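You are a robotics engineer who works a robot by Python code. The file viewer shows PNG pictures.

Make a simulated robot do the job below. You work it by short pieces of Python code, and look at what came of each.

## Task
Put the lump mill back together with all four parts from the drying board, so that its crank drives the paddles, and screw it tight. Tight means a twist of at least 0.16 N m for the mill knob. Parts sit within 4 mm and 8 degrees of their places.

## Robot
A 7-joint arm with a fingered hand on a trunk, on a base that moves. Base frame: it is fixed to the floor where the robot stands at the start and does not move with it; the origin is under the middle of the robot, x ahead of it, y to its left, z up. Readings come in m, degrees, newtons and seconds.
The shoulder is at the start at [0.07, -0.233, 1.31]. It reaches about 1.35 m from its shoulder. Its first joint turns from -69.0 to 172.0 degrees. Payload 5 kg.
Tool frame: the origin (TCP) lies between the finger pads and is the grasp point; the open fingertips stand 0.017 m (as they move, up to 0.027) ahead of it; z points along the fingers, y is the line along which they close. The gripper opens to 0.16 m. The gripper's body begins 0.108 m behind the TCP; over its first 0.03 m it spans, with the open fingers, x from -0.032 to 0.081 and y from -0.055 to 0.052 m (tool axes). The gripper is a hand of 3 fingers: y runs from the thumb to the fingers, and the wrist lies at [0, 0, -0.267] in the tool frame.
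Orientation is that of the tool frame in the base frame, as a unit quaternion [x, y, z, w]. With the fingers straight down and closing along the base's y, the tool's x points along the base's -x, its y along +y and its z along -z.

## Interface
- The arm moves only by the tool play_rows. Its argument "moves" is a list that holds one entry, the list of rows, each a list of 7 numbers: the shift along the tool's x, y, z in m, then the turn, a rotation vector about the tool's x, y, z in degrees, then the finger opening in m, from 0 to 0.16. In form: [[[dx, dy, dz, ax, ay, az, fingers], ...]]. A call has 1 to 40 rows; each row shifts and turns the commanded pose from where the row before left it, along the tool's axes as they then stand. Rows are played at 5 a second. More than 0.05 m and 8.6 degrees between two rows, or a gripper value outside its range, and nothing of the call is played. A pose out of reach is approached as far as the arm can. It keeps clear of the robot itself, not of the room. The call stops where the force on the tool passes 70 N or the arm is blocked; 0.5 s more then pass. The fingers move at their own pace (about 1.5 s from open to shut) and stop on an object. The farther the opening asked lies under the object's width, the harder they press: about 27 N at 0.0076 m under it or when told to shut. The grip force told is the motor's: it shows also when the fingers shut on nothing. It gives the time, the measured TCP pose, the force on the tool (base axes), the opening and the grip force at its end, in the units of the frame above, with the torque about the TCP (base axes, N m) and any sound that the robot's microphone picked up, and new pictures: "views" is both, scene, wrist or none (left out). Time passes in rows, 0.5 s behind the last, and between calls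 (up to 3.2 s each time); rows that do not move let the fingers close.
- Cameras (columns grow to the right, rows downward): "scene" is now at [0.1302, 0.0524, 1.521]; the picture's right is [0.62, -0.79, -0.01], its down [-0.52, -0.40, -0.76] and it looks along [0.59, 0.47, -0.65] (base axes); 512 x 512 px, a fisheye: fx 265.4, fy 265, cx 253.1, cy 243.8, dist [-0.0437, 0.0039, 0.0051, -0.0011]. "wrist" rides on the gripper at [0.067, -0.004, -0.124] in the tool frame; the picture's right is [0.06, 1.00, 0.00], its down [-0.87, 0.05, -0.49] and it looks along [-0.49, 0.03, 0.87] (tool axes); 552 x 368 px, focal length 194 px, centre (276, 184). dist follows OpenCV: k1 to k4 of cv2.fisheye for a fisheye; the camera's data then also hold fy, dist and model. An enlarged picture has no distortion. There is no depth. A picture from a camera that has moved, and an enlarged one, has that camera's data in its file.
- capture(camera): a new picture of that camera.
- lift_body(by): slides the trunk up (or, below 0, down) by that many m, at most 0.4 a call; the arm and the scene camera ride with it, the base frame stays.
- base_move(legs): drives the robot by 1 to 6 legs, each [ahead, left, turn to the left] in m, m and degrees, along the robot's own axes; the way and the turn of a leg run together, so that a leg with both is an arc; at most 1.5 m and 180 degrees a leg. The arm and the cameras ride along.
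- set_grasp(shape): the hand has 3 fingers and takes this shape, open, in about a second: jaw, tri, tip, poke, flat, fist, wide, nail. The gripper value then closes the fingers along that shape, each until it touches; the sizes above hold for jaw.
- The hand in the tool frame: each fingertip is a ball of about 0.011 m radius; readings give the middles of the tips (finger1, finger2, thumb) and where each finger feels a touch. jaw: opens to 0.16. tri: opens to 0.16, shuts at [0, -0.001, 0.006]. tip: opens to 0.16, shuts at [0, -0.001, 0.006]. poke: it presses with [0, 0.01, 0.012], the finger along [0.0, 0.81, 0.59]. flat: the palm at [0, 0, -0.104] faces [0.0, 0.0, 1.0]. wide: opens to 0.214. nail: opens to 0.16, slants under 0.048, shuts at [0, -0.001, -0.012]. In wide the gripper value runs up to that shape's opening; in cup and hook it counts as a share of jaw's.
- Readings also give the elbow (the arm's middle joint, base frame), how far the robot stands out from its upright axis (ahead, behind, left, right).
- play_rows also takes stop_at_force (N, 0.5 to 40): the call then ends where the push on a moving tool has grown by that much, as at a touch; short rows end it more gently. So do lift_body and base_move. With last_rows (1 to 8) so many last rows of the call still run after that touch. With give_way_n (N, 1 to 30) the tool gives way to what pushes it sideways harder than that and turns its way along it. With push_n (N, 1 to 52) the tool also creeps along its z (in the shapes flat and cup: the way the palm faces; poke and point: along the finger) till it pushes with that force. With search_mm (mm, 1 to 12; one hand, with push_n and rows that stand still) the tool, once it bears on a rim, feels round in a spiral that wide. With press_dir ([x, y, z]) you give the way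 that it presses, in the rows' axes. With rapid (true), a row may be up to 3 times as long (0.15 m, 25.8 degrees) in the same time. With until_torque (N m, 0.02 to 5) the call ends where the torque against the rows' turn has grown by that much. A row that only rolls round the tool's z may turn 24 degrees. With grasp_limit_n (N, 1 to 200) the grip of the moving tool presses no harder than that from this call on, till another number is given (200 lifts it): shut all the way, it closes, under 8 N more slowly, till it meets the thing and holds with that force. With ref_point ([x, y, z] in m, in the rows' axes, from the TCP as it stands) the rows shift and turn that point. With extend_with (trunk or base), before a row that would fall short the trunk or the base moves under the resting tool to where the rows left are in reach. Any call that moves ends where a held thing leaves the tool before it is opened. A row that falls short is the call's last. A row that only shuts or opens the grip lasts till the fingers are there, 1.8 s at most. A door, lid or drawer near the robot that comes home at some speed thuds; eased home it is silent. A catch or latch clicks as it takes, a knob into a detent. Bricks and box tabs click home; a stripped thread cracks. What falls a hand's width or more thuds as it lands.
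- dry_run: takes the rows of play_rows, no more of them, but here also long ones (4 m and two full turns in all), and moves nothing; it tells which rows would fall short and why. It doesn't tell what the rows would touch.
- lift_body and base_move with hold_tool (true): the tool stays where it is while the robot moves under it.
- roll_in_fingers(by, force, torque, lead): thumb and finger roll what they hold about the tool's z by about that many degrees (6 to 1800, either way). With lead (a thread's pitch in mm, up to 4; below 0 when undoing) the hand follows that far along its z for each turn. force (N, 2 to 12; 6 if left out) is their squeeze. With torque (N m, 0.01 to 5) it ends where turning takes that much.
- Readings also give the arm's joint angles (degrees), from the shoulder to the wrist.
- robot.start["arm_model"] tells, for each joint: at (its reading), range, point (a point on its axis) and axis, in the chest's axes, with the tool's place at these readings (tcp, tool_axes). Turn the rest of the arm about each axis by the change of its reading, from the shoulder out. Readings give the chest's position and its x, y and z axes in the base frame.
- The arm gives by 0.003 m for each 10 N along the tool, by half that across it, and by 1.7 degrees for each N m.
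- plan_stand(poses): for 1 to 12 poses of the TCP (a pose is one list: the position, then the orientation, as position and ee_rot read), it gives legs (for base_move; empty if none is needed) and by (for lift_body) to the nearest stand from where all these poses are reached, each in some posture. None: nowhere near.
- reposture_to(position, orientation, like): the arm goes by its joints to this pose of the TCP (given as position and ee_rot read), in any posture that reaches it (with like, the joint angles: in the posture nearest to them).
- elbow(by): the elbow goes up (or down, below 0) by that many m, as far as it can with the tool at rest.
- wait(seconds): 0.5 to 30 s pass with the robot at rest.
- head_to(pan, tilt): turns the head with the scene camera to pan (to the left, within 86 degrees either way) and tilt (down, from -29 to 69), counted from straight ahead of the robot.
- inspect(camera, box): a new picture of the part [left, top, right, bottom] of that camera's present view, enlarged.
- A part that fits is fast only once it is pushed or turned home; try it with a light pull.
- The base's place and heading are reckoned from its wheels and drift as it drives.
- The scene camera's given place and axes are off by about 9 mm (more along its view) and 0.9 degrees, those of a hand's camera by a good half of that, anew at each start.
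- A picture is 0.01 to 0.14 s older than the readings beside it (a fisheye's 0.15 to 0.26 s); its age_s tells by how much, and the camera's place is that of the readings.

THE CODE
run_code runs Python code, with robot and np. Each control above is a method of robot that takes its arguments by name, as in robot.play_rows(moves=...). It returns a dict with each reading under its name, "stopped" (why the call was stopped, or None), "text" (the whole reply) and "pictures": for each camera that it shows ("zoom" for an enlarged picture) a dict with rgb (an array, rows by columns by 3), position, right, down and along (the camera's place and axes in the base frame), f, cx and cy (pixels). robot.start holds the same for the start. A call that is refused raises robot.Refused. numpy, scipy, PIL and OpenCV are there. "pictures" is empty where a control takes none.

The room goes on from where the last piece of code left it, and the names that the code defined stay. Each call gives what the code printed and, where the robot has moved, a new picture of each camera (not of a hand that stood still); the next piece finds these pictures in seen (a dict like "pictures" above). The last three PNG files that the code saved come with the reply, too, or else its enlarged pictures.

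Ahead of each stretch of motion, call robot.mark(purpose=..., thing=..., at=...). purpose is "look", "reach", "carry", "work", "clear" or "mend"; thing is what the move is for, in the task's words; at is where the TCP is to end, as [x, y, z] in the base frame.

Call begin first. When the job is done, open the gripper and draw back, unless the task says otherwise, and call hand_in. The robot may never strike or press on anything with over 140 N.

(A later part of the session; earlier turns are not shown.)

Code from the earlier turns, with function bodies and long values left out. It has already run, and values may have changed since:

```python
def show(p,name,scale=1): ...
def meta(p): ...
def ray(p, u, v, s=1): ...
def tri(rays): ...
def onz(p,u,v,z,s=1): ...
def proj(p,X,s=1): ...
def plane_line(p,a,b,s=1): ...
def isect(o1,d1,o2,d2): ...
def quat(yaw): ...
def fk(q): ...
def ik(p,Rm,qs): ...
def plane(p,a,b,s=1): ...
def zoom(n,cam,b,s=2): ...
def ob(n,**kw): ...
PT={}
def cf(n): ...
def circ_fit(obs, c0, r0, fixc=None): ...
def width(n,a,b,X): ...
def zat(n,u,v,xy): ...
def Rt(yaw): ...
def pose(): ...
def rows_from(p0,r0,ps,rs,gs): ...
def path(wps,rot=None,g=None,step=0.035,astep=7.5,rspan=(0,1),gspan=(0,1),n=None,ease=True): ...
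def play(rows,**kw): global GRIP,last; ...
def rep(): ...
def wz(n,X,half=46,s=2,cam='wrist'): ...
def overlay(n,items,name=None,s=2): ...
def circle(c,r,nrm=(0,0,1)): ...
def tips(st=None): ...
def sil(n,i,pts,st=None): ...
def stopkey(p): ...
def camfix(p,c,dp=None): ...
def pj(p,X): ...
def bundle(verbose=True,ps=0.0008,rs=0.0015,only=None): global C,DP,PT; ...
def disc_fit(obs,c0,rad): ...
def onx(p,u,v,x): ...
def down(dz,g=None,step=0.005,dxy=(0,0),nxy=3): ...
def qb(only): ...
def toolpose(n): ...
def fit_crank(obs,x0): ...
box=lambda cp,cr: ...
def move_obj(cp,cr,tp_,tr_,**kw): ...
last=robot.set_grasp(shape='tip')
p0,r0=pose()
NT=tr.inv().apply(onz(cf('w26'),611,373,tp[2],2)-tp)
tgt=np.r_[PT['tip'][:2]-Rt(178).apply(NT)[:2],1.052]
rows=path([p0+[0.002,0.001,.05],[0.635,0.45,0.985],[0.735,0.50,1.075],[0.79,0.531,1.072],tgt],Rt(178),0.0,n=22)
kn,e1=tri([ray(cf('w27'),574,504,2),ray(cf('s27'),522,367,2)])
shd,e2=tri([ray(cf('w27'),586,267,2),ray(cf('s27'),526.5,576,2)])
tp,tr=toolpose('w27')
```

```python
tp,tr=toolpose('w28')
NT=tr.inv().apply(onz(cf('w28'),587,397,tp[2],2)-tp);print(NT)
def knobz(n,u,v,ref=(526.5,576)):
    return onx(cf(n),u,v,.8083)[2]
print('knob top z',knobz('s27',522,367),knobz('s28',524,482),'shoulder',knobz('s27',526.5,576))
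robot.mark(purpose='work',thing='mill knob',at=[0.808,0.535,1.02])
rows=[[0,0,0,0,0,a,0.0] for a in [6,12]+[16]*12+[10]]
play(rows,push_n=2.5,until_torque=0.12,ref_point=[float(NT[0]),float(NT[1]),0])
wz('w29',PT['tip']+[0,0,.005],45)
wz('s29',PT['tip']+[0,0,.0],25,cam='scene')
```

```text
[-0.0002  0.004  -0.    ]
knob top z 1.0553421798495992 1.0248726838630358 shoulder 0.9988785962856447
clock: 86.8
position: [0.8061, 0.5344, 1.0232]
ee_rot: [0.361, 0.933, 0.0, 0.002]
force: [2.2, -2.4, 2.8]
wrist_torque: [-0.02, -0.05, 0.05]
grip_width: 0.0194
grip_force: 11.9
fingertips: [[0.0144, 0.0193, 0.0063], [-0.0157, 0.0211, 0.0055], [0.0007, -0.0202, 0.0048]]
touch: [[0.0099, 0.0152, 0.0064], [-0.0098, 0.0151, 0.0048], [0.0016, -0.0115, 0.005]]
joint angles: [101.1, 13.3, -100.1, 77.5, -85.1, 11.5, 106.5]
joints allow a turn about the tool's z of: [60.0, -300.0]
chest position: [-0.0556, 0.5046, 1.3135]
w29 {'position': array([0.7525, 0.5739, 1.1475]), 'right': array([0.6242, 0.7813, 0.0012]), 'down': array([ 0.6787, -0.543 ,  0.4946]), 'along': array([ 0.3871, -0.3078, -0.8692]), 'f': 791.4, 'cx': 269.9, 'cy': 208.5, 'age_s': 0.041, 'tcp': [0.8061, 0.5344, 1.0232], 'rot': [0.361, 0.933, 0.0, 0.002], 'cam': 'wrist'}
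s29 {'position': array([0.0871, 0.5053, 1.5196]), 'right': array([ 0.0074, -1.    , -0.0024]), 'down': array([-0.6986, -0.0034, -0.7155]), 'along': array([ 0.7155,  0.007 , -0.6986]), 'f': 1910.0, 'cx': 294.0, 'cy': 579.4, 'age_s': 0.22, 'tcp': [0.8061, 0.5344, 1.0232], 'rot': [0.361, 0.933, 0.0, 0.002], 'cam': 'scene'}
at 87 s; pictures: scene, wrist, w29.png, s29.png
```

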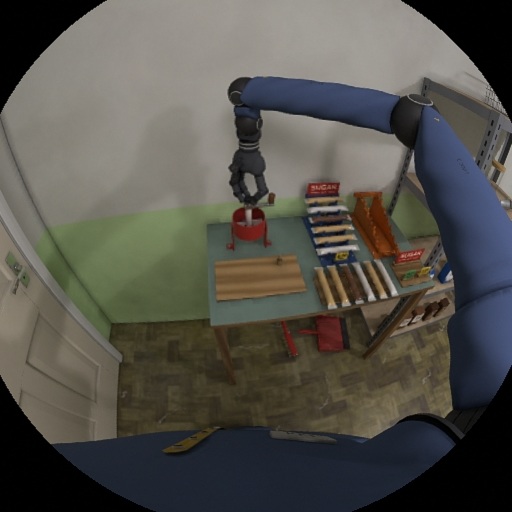

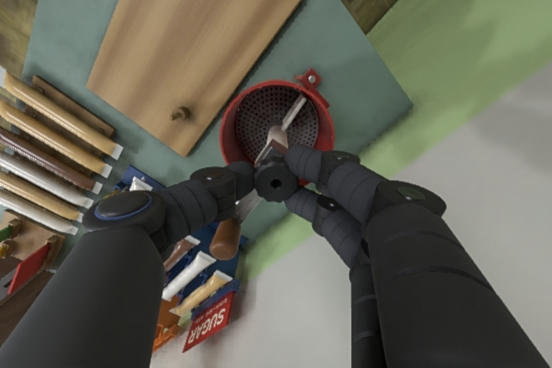

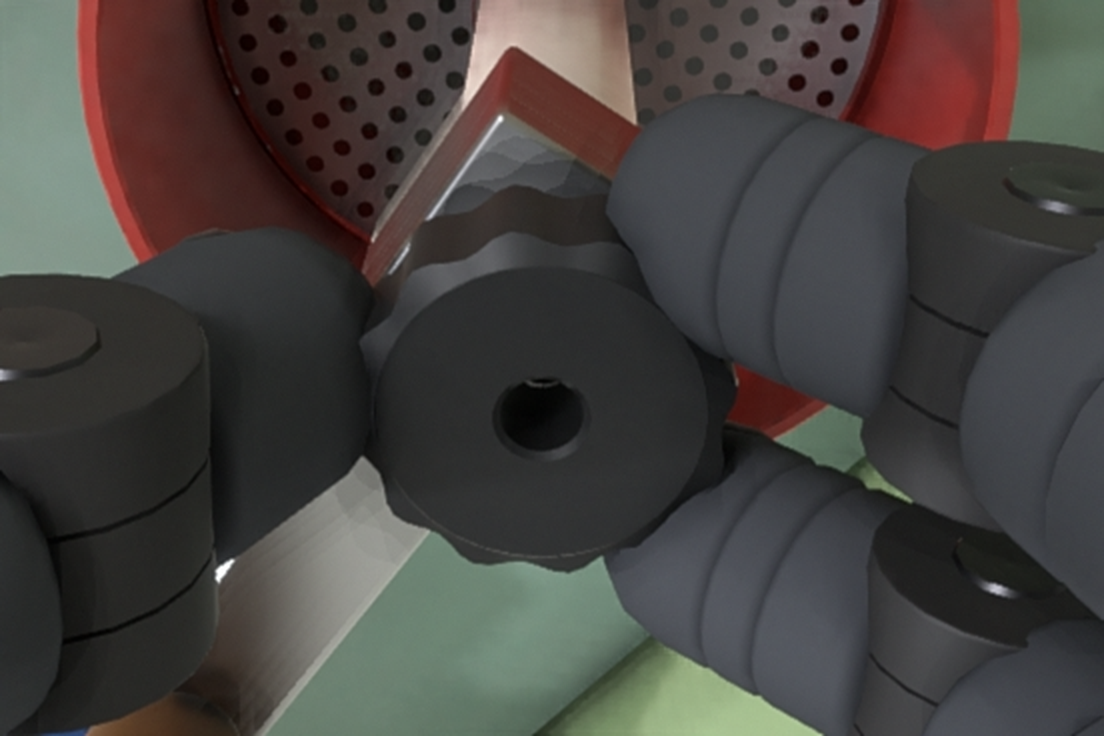

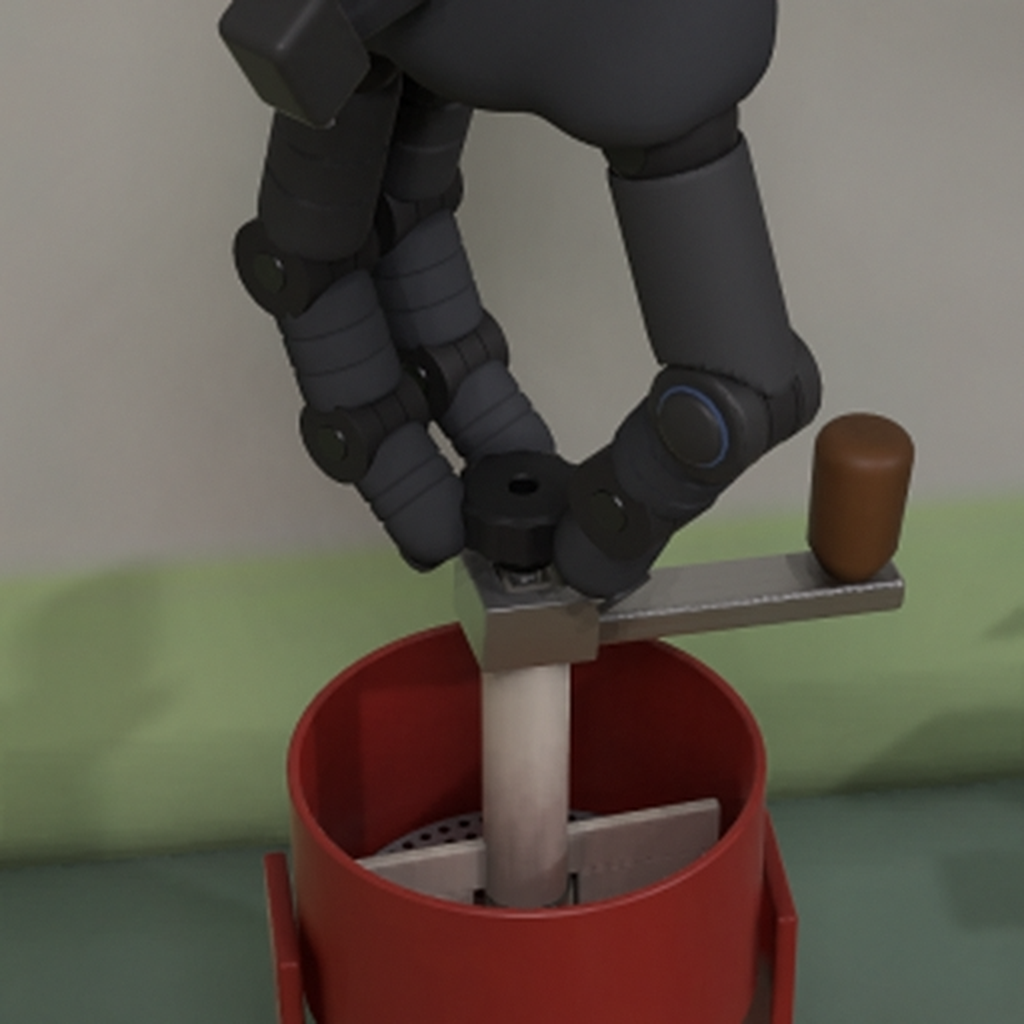

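```python
print('knob top z',knobz('s29',522,485))
last=robot.roll_in_fingers(by=540,force=6,torque=0.2,lead=1.0);rep()
wz('w30',PT['tip']+[0,0,.005],45)
wz('s30',PT['tip']+[0,0,.0],25,cam='scene')
```

```text
knob top z 1.0241655225293687
clock: 122.6
position: [0.8081, 0.5363, 1.0208]
ee_rot: [0.362, 0.932, 0.007, -0.001]
force: [-0.1, 0.0, -0.1]
mean force: [-0.57, 0.26, -0.27]
wrist_torque: [0.01, -0.01, 0.02]
grip_width: 0.0297
grip_force: 0.1
fingertips: [[0.0151, 0.0261, 0.0075], [-0.0145, 0.0257, 0.0072], [-0.0001, -0.027, 0.0053]]
joint angles: [101.3, 13.6, -100.7, 77.5, -83.7, 12.3, 106.6]
chest position: [-0.0556, 0.5049, 1.313]
fingers rolled: 540.0
strokes: 4
w30 {'position': array([0.7545, 0.5749, 1.1458]), 'right': array([0.6269, 0.779 , 0.013 ]), 'down': array([ 0.6767, -0.5527,  0.4864]), 'along': array([ 0.3861, -0.2962, -0.8736]), 'f': 791.4, 'cx': 290.3, 'cy': 200.4, 'age_s': 0.042, 'tcp': [0.8081, 0.5363, 1.0208], 'rot': [0.362, 0.932, 0.007, -0.001], 'cam': 'wrist'}
s30 {'position': array([0.0871, 0.5057, 1.5191]), 'right': array([ 0.0074, -1.    , -0.0022]), 'down': array([-0.6986, -0.0036, -0.7155]), 'along': array([ 0.7155,  0.0068, -0.6986]), 'f': 1910.0, 'cx': 294.0, 'cy': 579.4, 'age_s': 0.221, 'tcp': [0.8081, 0.5363, 1.0208], 'rot': [0.362, 0.932, 0.007, -0.001], 'cam': 'scene'}
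at 123 s; pictures: scene, wrist, w30.png, s30.png
```

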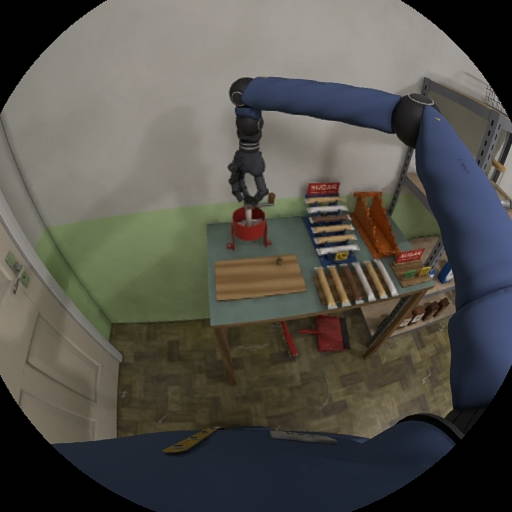

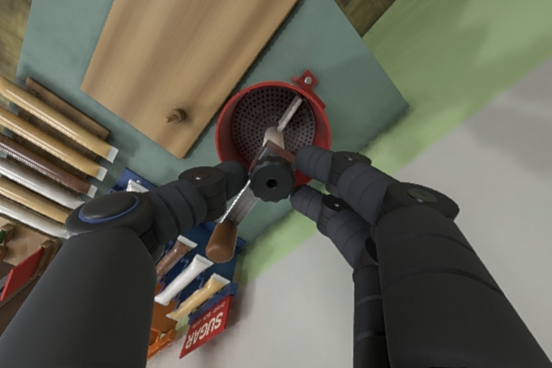

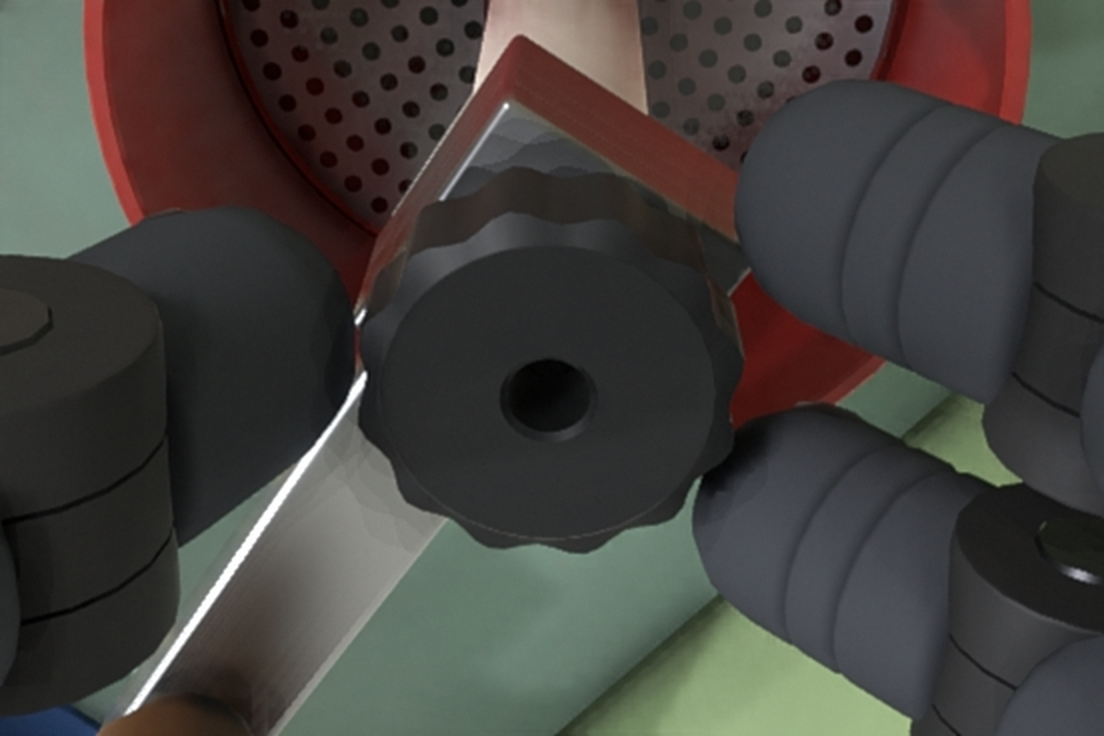

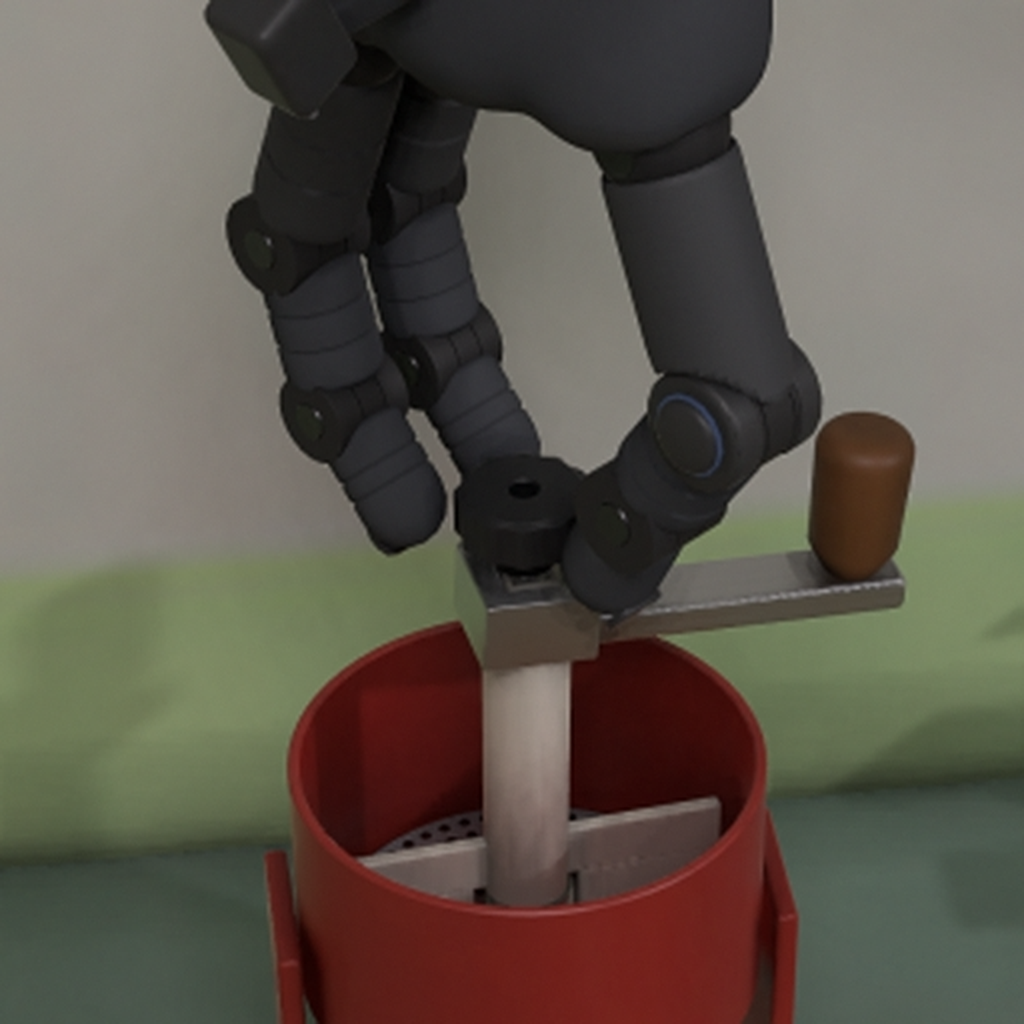

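```python
print('knob top z',knobz('s30',523,488))
GRIP=0.03
tp,tr=toolpose('w30')
print(tr.inv().apply(onz(cf('w30'),548,400,1.0232,2)-tp),tp,tr.apply([0,0,1]))
print('top disc',circ_fit([('w30',382,395),('w30',716,395),('w30',548,246),('w30',550,538),('w30',430,287),('w30',667,287),('w30',435,497),('w30',665,497)],np.r_[.808,.537,1.023],.0133))
p=cf('w30');
for nm,uu in [('w28',(421,752,392)),('w29',(374,707,410)),('w30',(382,716,395))]:
    print(nm,(uu[1]-uu[0]))
```

```text
knob top z 1.022846926492734
[ 0.0008  0.0008 -0.0026] [0.808  0.536  1.0206] [ 0.0035  0.0141 -0.9999]
top disc (array([0.7618, 0.5768, 1.1326, 0.0001]), np.float64(0.010958911337864596))
w28 331
w29 333
w30 334
at 123 s; pictures: none, as the robot has not moved
```

```python
REF=[0.0,0.002,0.0]
def spin(total,top,g,lead=0.0):
    n=int(np.ceil(abs(total)/top))+1
    w=np.ones(n);w[0]=w[-1]=0.5;a=w/w.sum()*total
    return [[0,0,float(lead*x/360),0,0,float(x),g] for x in a]
p0,r0=pose()
lev=np.degrees((r0.inv()*Rt(np.degrees(np.arctan2(*(-r0.apply([1,0,0]))[1::-1])))).as_rotvec());print(lev)
rows=[[0,-0.0012,-0.0005,float(lev[0]),float(lev[1]),-6,0.033]]+spin(-259,22,0.033)
print(robot.dry_run(moves=[rows])['text'])
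play(rows,ref_point=REF)
wz('w31',PT['tip']+[0,0,.005],45)
```

```text
[ 0.7063 -0.3973 -0.0024]
every row is in reach
fingertips at the last pose, as now bent (base frame): [[0.836, 0.527, 1.014], [0.814, 0.506, 1.014], [0.789, 0.555, 1.016]]
clock: 126.0
position: [0.8069, 0.5377, 1.0221]
ee_rot: [0.931, 0.366, 0.0, -0.001]
force: [0.8, 0.2, -0.5]
wrist_torque: [0.02, -0.01, -0.02]
grip_width: 0.0346
grip_force: 0.1
fingertips: [[0.0155, 0.0255, 0.0064], [-0.0151, 0.0265, 0.0057], [-0.0003, -0.0288, 0.0049]]
joint angles: [122.4, 2.5, -140.0, 84.5, -44.1, 36.1, -139.9]
joints allow a turn about the tool's z of: [330.0, -30.0]
chest position: [-0.0544, 0.5053, 1.3137]
w31 {'position': array([0.854 , 0.5858, 1.1468]), 'right': array([ 0.7249, -0.689 , -0.002 ]), 'down': array([-0.5997, -0.6324,  0.4904]), 'along': array([-0.3391, -0.3542, -0.8714]), 'f': 791.4, 'cx': 306.7, 'cy': 204.4, 'age_s': 0.031, 'tcp': [0.8069, 0.5377, 1.0221], 'rot': [0.931, 0.366, 0.0, -0.001], 'cam': 'wrist'}
at 126 s; pictures: scene, wrist, w31.png
```

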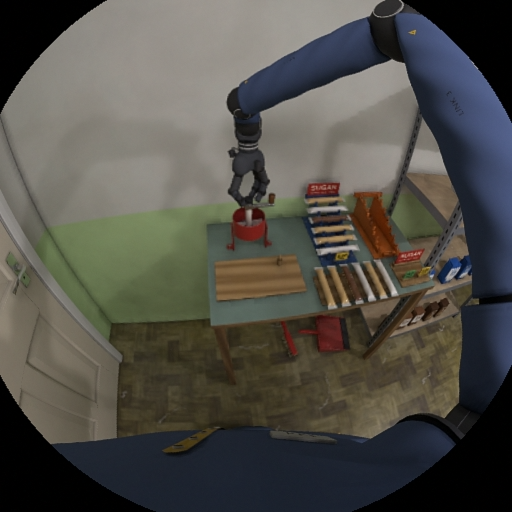

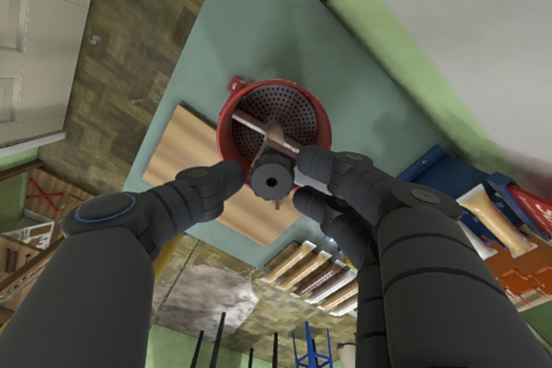

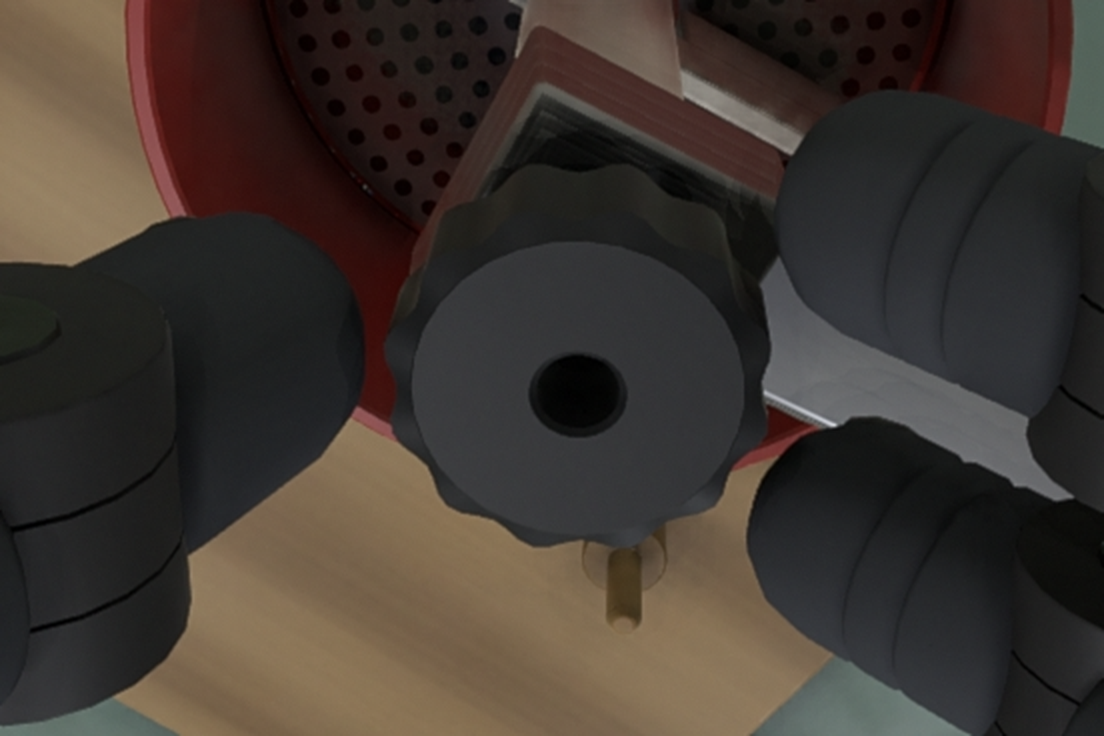

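```python
REF=[0.0002,0.0012,0.0]
play([[0,-0.0005,0,0,0,0,0.0],[0,0,0,0,0,0,0.0]],grasp_limit_n=9)
play(spin(310,19,0.0,lead=0.001),until_torque=0.1,ref_point=REF)
wz('w32',PT['tip']+[0,0,.005],45)
wz('s32',PT['tip']+[0,0,.0],25,cam='scene')
```

```text
clock: 127.3
position: [0.806, 0.5393, 1.0204]
ee_rot: [0.931, 0.364, 0.0, -0.001]
force: [-0.4, -0.9, -0.5]
wrist_torque: [0.02, 0.02, 0.03]
grip_width: 0.0235
grip_force: 5.2
fingertips: [[0.0153, 0.0238, 0.0062], [-0.0148, 0.0201, 0.0057], [0.0003, -0.0229, 0.0054]]
touch: [[0.0099, 0.0147, 0.0066], [-0.0102, 0.0134, 0.0056], [0.0021, -0.0127, 0.0049]]
joint angles: [121.5, 3.2, -138.1, 84.1, -46.7, 35.3, -141.1]
joints allow a turn about the tool's z of: [330.0, -30.0]
chest position: [-0.0545, 0.5055, 1.3134]
clock: 131.3
position: [0.8062, 0.5379, 1.0201]
ee_rot: [0.691, 0.722, 0.0, 0.0]
force: [0.1, 0.7, 1.3]
wrist_torque: [0.01, -0.05, 0.04]
grip_width: 0.0231
grip_force: 8.7
fingertips: [[0.0149, 0.0227, 0.0056], [-0.0148, 0.0201, 0.0057], [-0.0003, -0.0232, 0.0042]]
touch: [[0.0101, 0.015, 0.0065], [-0.01, 0.0106, 0.0059], [0.0022, -0.0128, 0.0037]]
joint angles: [108.6, 11.1, -114.0, 79.5, -73.4, 21.3, 155.6]
joints allow a turn about the tool's z of: [20.0, -340.0]
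chest position: [-0.0557, 0.5064, 1.3156]
w32 {'position': array([0.7985, 0.6018, 1.1442]), 'right': array([ 0.9943,  0.1066, -0.0019]), 'down': array([ 0.0938, -0.8658,  0.4914]), 'along': array([ 0.0508, -0.4888, -0.8709]), 'f': 791.4, 'cx': 290.3, 'cy': 204.4, 'age_s': 0.052, 'tcp': [0.8062, 0.5379, 1.0201], 'rot': [0.691, 0.722, 0.0, 0.0], 'cam': 'wrist'}
s32 {'position': array([0.0869, 0.5055, 1.5212]), 'right': array([ 0.0074, -1.    , -0.0023]), 'down': array([-0.6985, -0.0035, -0.7156]), 'along': array([ 0.7155,  0.0069, -0.6985]), 'f': 1910.0, 'cx': 294.0, 'cy': 579.4, 'age_s': 0.231, 'tcp': [0.8062, 0.5379, 1.0201], 'rot': [0.691, 0.722, 0.0, 0.0], 'cam': 'scene'}
at 131 s; pictures: scene, wrist, w32.png, s32.png
```

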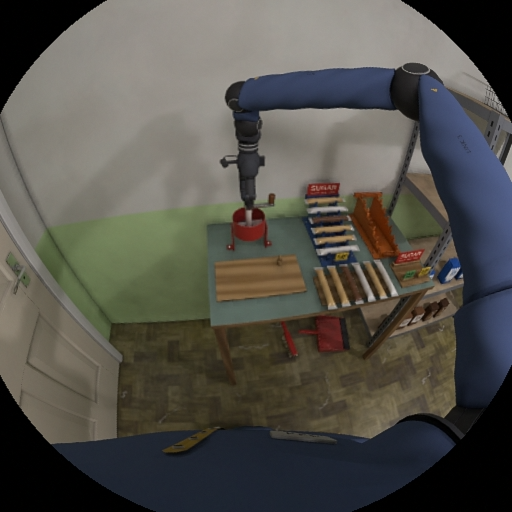

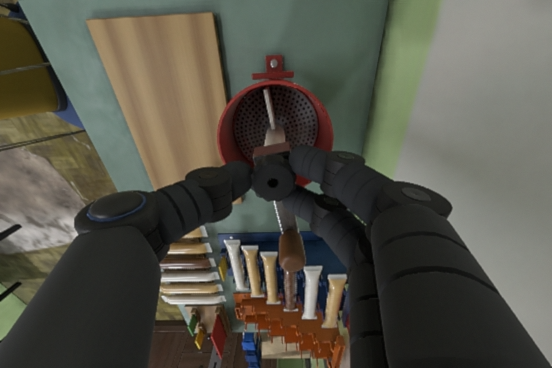

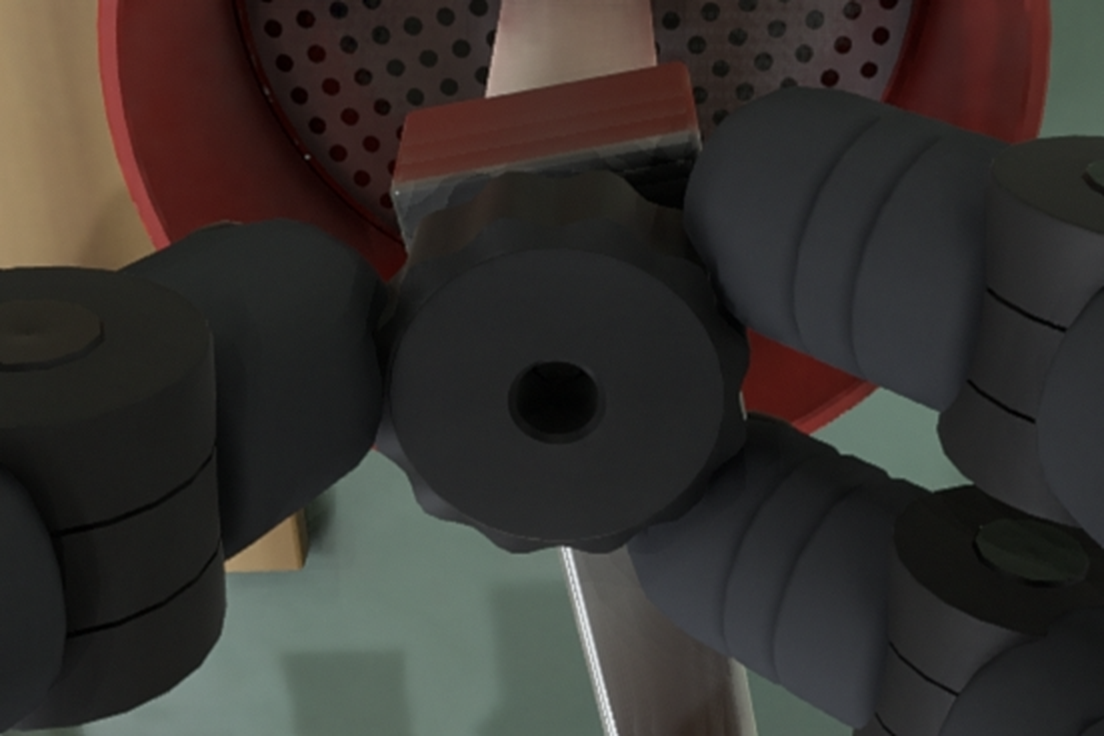

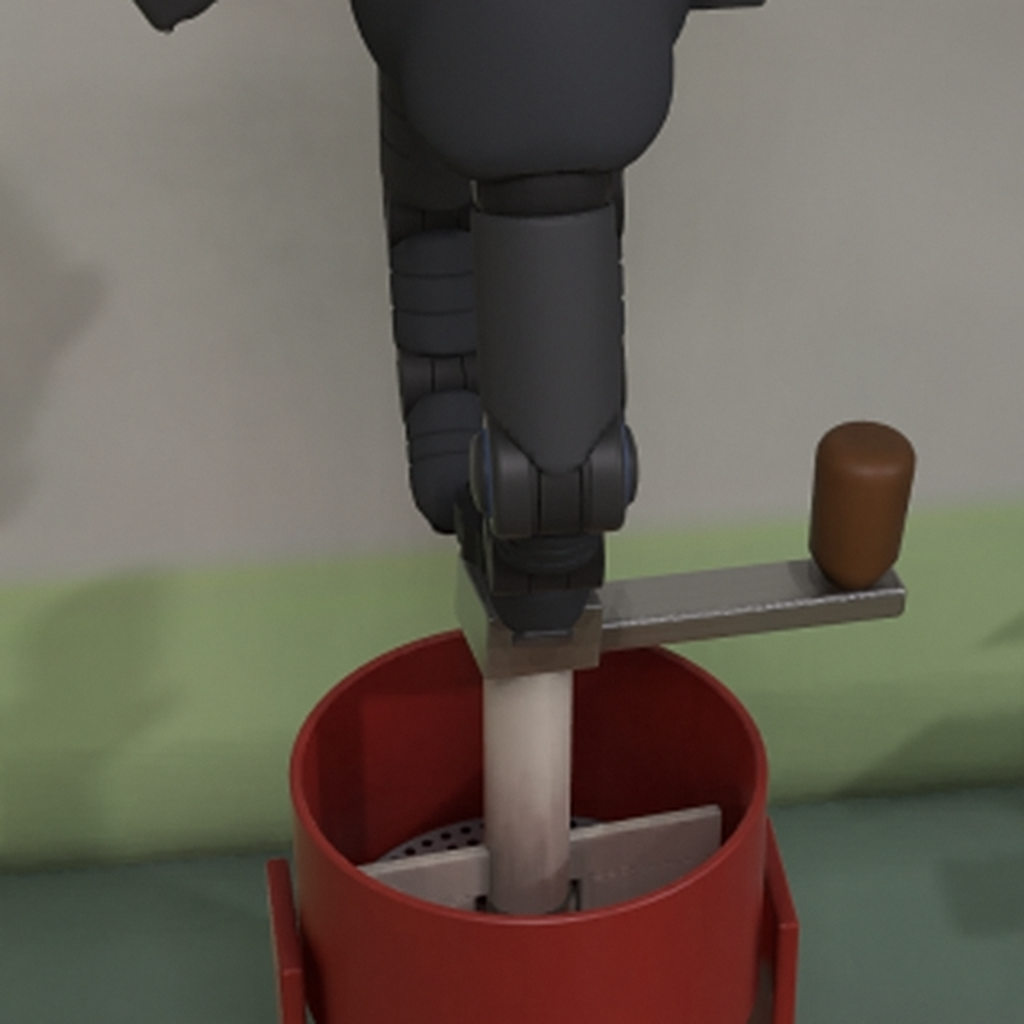

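```python
def stroke(back=310,fwd=310,top=19,tq=0.1,grip=9):
    play([[0,0,0,0,0,0,0.034]]+spin(-back,23,0.034)+[[0,0,0,0,0,0,0.0]]*2,ref_point=REF,grasp_limit_n=grip)
    play(spin(fwd,top,0.0,lead=0.001),until_torque=tq,ref_point=REF)
stroke()
wz('w33',PT['tip']+[0,0,.005],45)
```

```text
clock: 136.9
position: [0.8062, 0.5389, 1.0191]
ee_rot: [0.931, 0.364, -0.003, 0.001]
force: [2.0, -1.4, 0.3]
mean force: [1.08, -0.74, 0.43]
wrist_torque: [0.0, 0.01, -0.02]
grip_width: 0.0217
grip_force: 5.7
fingertips: [[0.0152, 0.021, 0.0073], [-0.0148, 0.0201, 0.0057], [0.0005, -0.0247, 0.0046]]
touch: [[0.0116, 0.0139, 0.0077], [-0.0111, 0.0114, 0.0064], [0.0015, -0.0138, 0.0047]]
joint angles: [125.2, -1.1, -146.8, 85.2, -34.7, 39.1, -134.3]
joints allow a turn about the tool's z of: [330.0, -30.0]
chest position: [-0.0552, 0.5074, 1.3137]
clock: 141.0
position: [0.8072, 0.5374, 1.0172]
ee_rot: [0.692, 0.721, -0.001, -0.001]
force: [2.3, -1.3, 0.9]
wrist_torque: [-0.02, -0.02, 0.06]
grip_width: 0.0237
grip_force: 8.3
fingertips: [[0.0151, 0.0208, 0.0062], [-0.0148, 0.0201, 0.0057], [0.0005, -0.0242, 0.0048]]
touch: [[0.0115, 0.0146, 0.0061], [-0.0109, 0.0124, 0.0069], [0.002, -0.0143, 0.0043]]
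joint angles: [108.2, 11.2, -113.4, 79.4, -73.9, 20.9, 155.7]
joints allow a turn about the tool's z of: [20.0, -340.0]
chest position: [-0.0552, 0.5047, 1.3142]
w33 {'position': array([0.8008, 0.6008, 1.1433]), 'right': array([ 0.9948,  0.1019, -0.0033]), 'down': array([ 0.0904, -0.8668,  0.4904]), 'along': array([ 0.0471, -0.4881, -0.8715]), 'f': 791.4, 'cx': 298.5, 'cy': 208.5, 'age_s': 0.03, 'tcp': [0.8072, 0.5374, 1.0172], 'rot': [0.692, 0.721, -0.001, -0.001], 'cam': 'wrist'}
at 141 s; pictures: scene, wrist, w33.png
```

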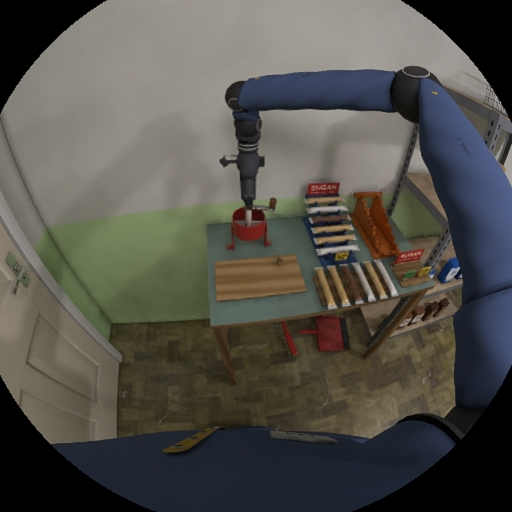

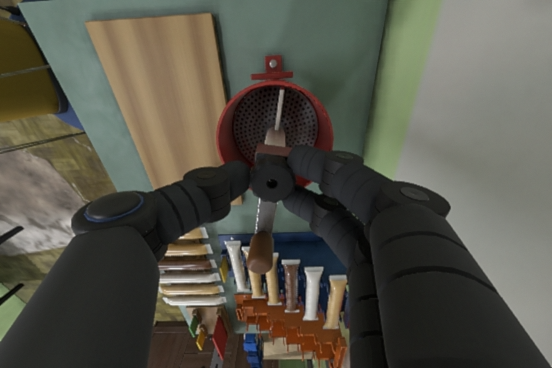

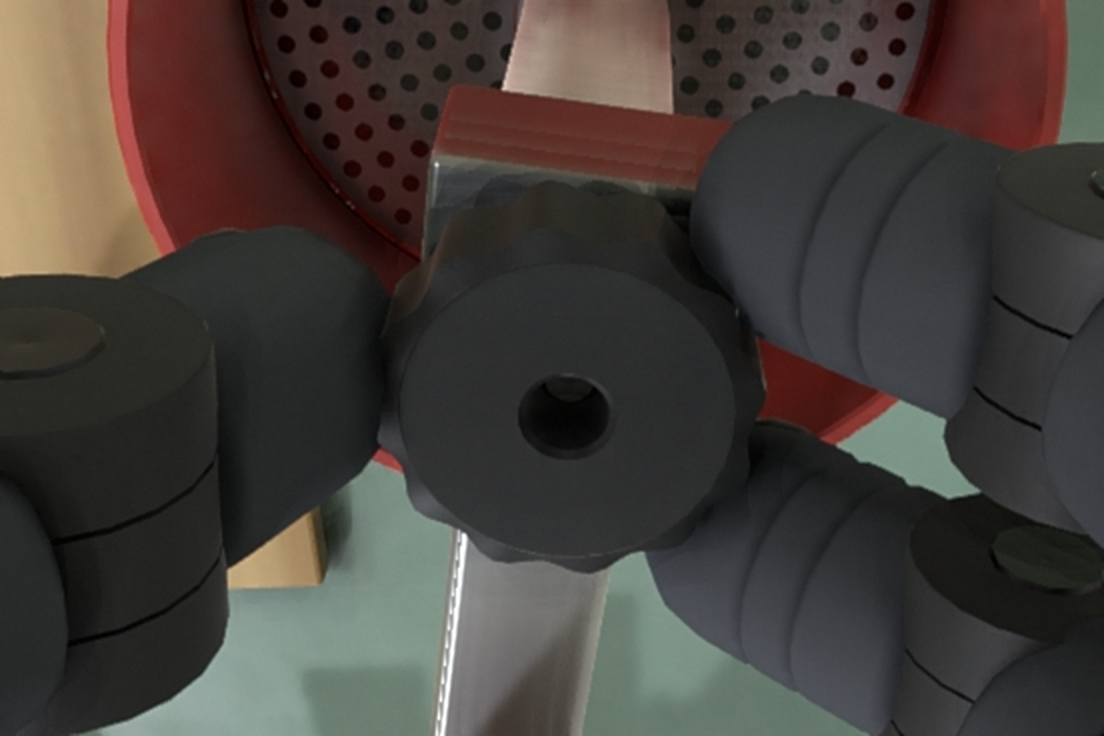

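```python
p0,r0=pose();d=r0.inv().apply([0.0005,-0.0003,0.0015])
play([[*map(float,d),0,0,0,0.034]]+spin(-280,23,0.034),ref_point=REF)
wz('w34',PT['tip']+[0,0,.005],45)
wz('s34',PT['tip']+[0,0,.0],25,cam='scene')
```

```text
clock: 144.4
position: [0.8079, 0.5396, 1.019]
ee_rot: [0.994, 0.11, -0.001, 0.002]
force: [-0.4, -0.3, -0.1]
wrist_torque: [0.0, -0.01, 0.01]
grip_width: 0.0341
grip_force: 0.0
fingertips: [[0.0153, 0.027, 0.0071], [-0.0149, 0.0269, 0.0063], [-0.0005, -0.0296, 0.0048]]
joint angles: [125.0, -1.2, -146.8, 85.0, -34.9, 39.0, -104.4]
joints allow a turn about the tool's z of: [300.0, -60.0]
chest position: [-0.0558, 0.5061, 1.3144]
w34 {'position': array([0.8734, 0.5563, 1.1437]), 'right': array([ 0.2781, -0.9605,  0.0027]), 'down': array([-0.8354, -0.2405,  0.4942]), 'along': array([-0.4741, -0.1397, -0.8693]), 'f': 791.4, 'cx': 310.8, 'cy': 192.2, 'age_s': 0.029, 'tcp': [0.8079, 0.5396, 1.019], 'rot': [0.994, 0.11, -0.001, 0.002], 'cam': 'wrist'}
s34 {'position': array([0.0866, 0.5066, 1.5202]), 'right': array([ 0.0074, -1.    , -0.0016]), 'down': array([-0.6984, -0.004 , -0.7157]), 'along': array([ 0.7157,  0.0064, -0.6984]), 'f': 1910.0, 'cx': 294.0, 'cy': 579.4, 'age_s': 0.241, 'tcp': [0.8079, 0.5396, 1.019], 'rot': [0.994, 0.11, -0.001, 0.002], 'cam': 'scene'}
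at 144 s; pictures: scene, wrist, w34.png, s34.png
```

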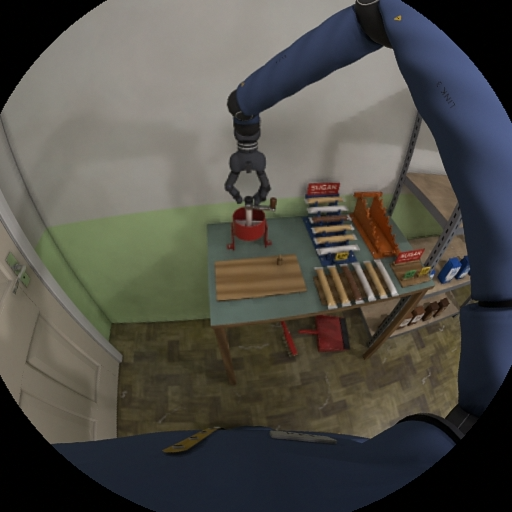

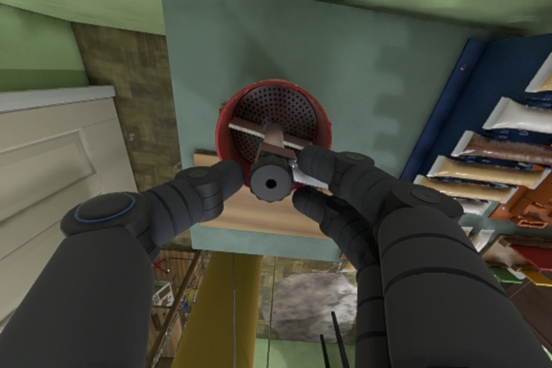

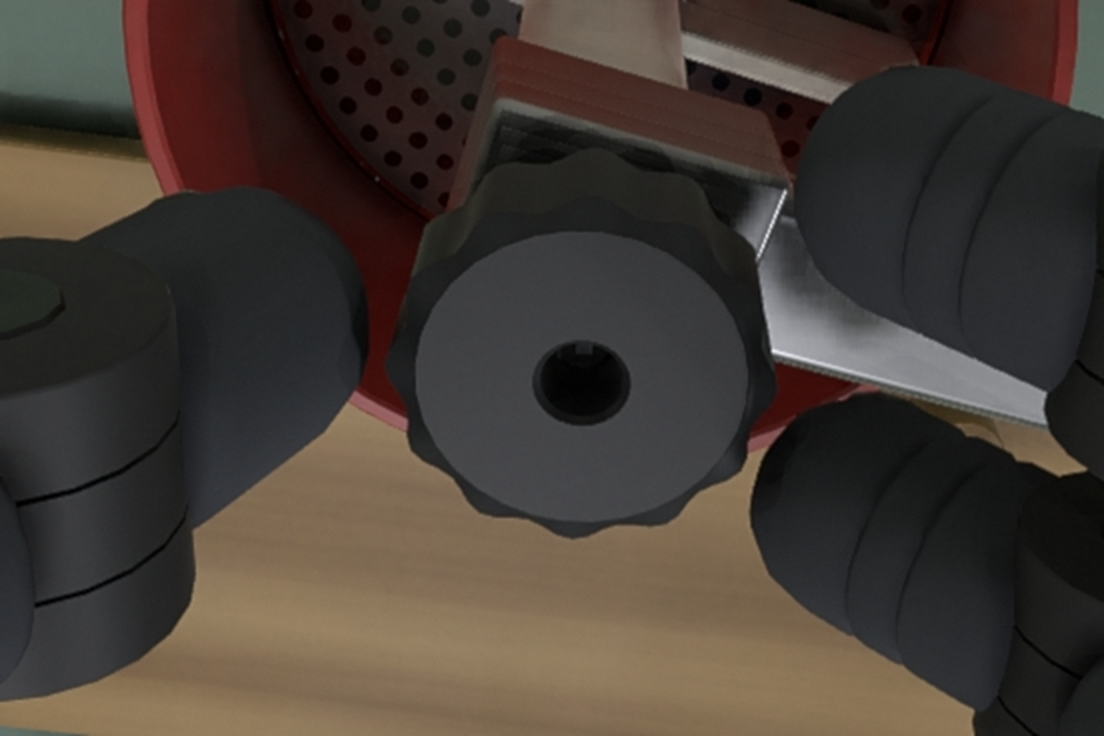

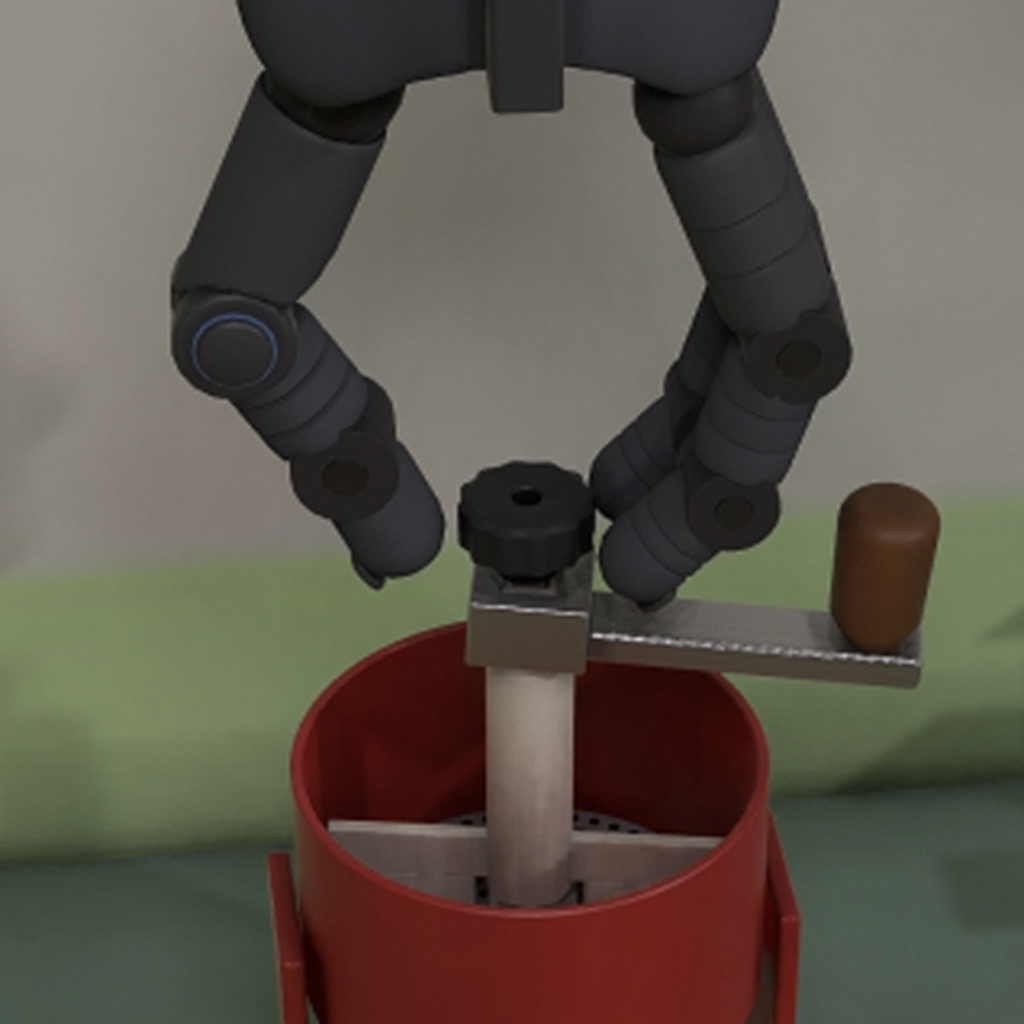

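```python
print('knob top z',knobz('s34',527,495))
play([[0,-0.001,-0.0005,0,0,0,0.0],[0,0,0,0,0,0,0.0]],grasp_limit_n=9)
REF=[0.0,0.0016,0.0]
play(spin(280,15,0.0,lead=0.001),until_torque=0.1,ref_point=REF)
wz('w35',PT['tip']+[0,0,.005],45)
wz('s35',PT['tip']+[0,0,.0],25,cam='scene')
```

```text
knob top z 1.021994981254927
clock: 145.4
position: [0.8085, 0.5388, 1.0199]
ee_rot: [0.994, 0.11, -0.001, 0.001]
force: [1.0, -1.5, 0.6]
wrist_torque: [0.01, 0.01, 0.0]
grip_width: 0.0236
grip_force: 3.2
fingertips: [[0.0154, 0.0215, 0.0064], [-0.0142, 0.0193, 0.0065], [0.0003, -0.0251, 0.0047]]
touch: [[0.0093, 0.0146, 0.0058], [-0.0078, 0.0117, 0.0056], -]
joint angles: [124.4, -0.3, -145.1, 84.9, -37.2, 38.5, -105.7]
joints allow a turn about the tool's z of: [300.0, -60.0]
chest position: [-0.0557, 0.5059, 1.3143]
clock: 147.9
position: [0.8104, 0.538, 1.019]
ee_rot: [0.753, -0.658, -0.001, 0.004]
force: [1.1, -2.1, 0.8]
wrist_torque: [0.01, -0.01, -0.09]
grip_width: 0.0221
grip_force: 9.7
fingertips: [[0.0145, 0.02, 0.0058], [-0.0155, 0.019, 0.0063], [0.0003, -0.0229, 0.0038]]
touch: [[0.0091, 0.0137, 0.0056], [-0.0086, 0.0137, 0.0061], [0.0006, -0.0127, 0.0035]]
joint angles: [110.6, 9.6, -118.1, 79.1, -70.1, 24.4, -28.6]
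joints allow a turn about the tool's z of: [200.0, -160.0]
chest position: [-0.0557, 0.5057, 1.3143]
stopped in row 9: the torque grew by the amount asked; the commanded pose is now the measured one
w35 {'position': array([0.8242, 0.4718, 1.1448]), 'right': array([-0.9807, -0.1954,  0.0077]), 'down': array([-0.1668,  0.8567,  0.4881]), 'along': array([-0.1019,  0.4774, -0.8728]), 'f': 791.4, 'cx': 298.5, 'cy': 188.1, 'age_s': 0.027, 'tcp': [0.8104, 0.538, 1.019], 'rot': [0.753, -0.658, -0.001, 0.004], 'cam': 'wrist'}
s35 {'position': array([0.0867, 0.5061, 1.5201]), 'right': array([ 0.0074, -1.    , -0.0019]), 'down': array([-0.6984, -0.0038, -0.7157]), 'along': array([ 0.7156,  0.0066, -0.6984]), 'f': 1910.0, 'cx': 294.0, 'cy': 579.4, 'age_s': 0.24, 'tcp': [0.8104, 0.538, 1.019], 'rot': [0.753, -0.658, -0.001, 0.004], 'cam': 'scene'}
at 148 s; pictures: scene, wrist, w35.png, s35.png
```

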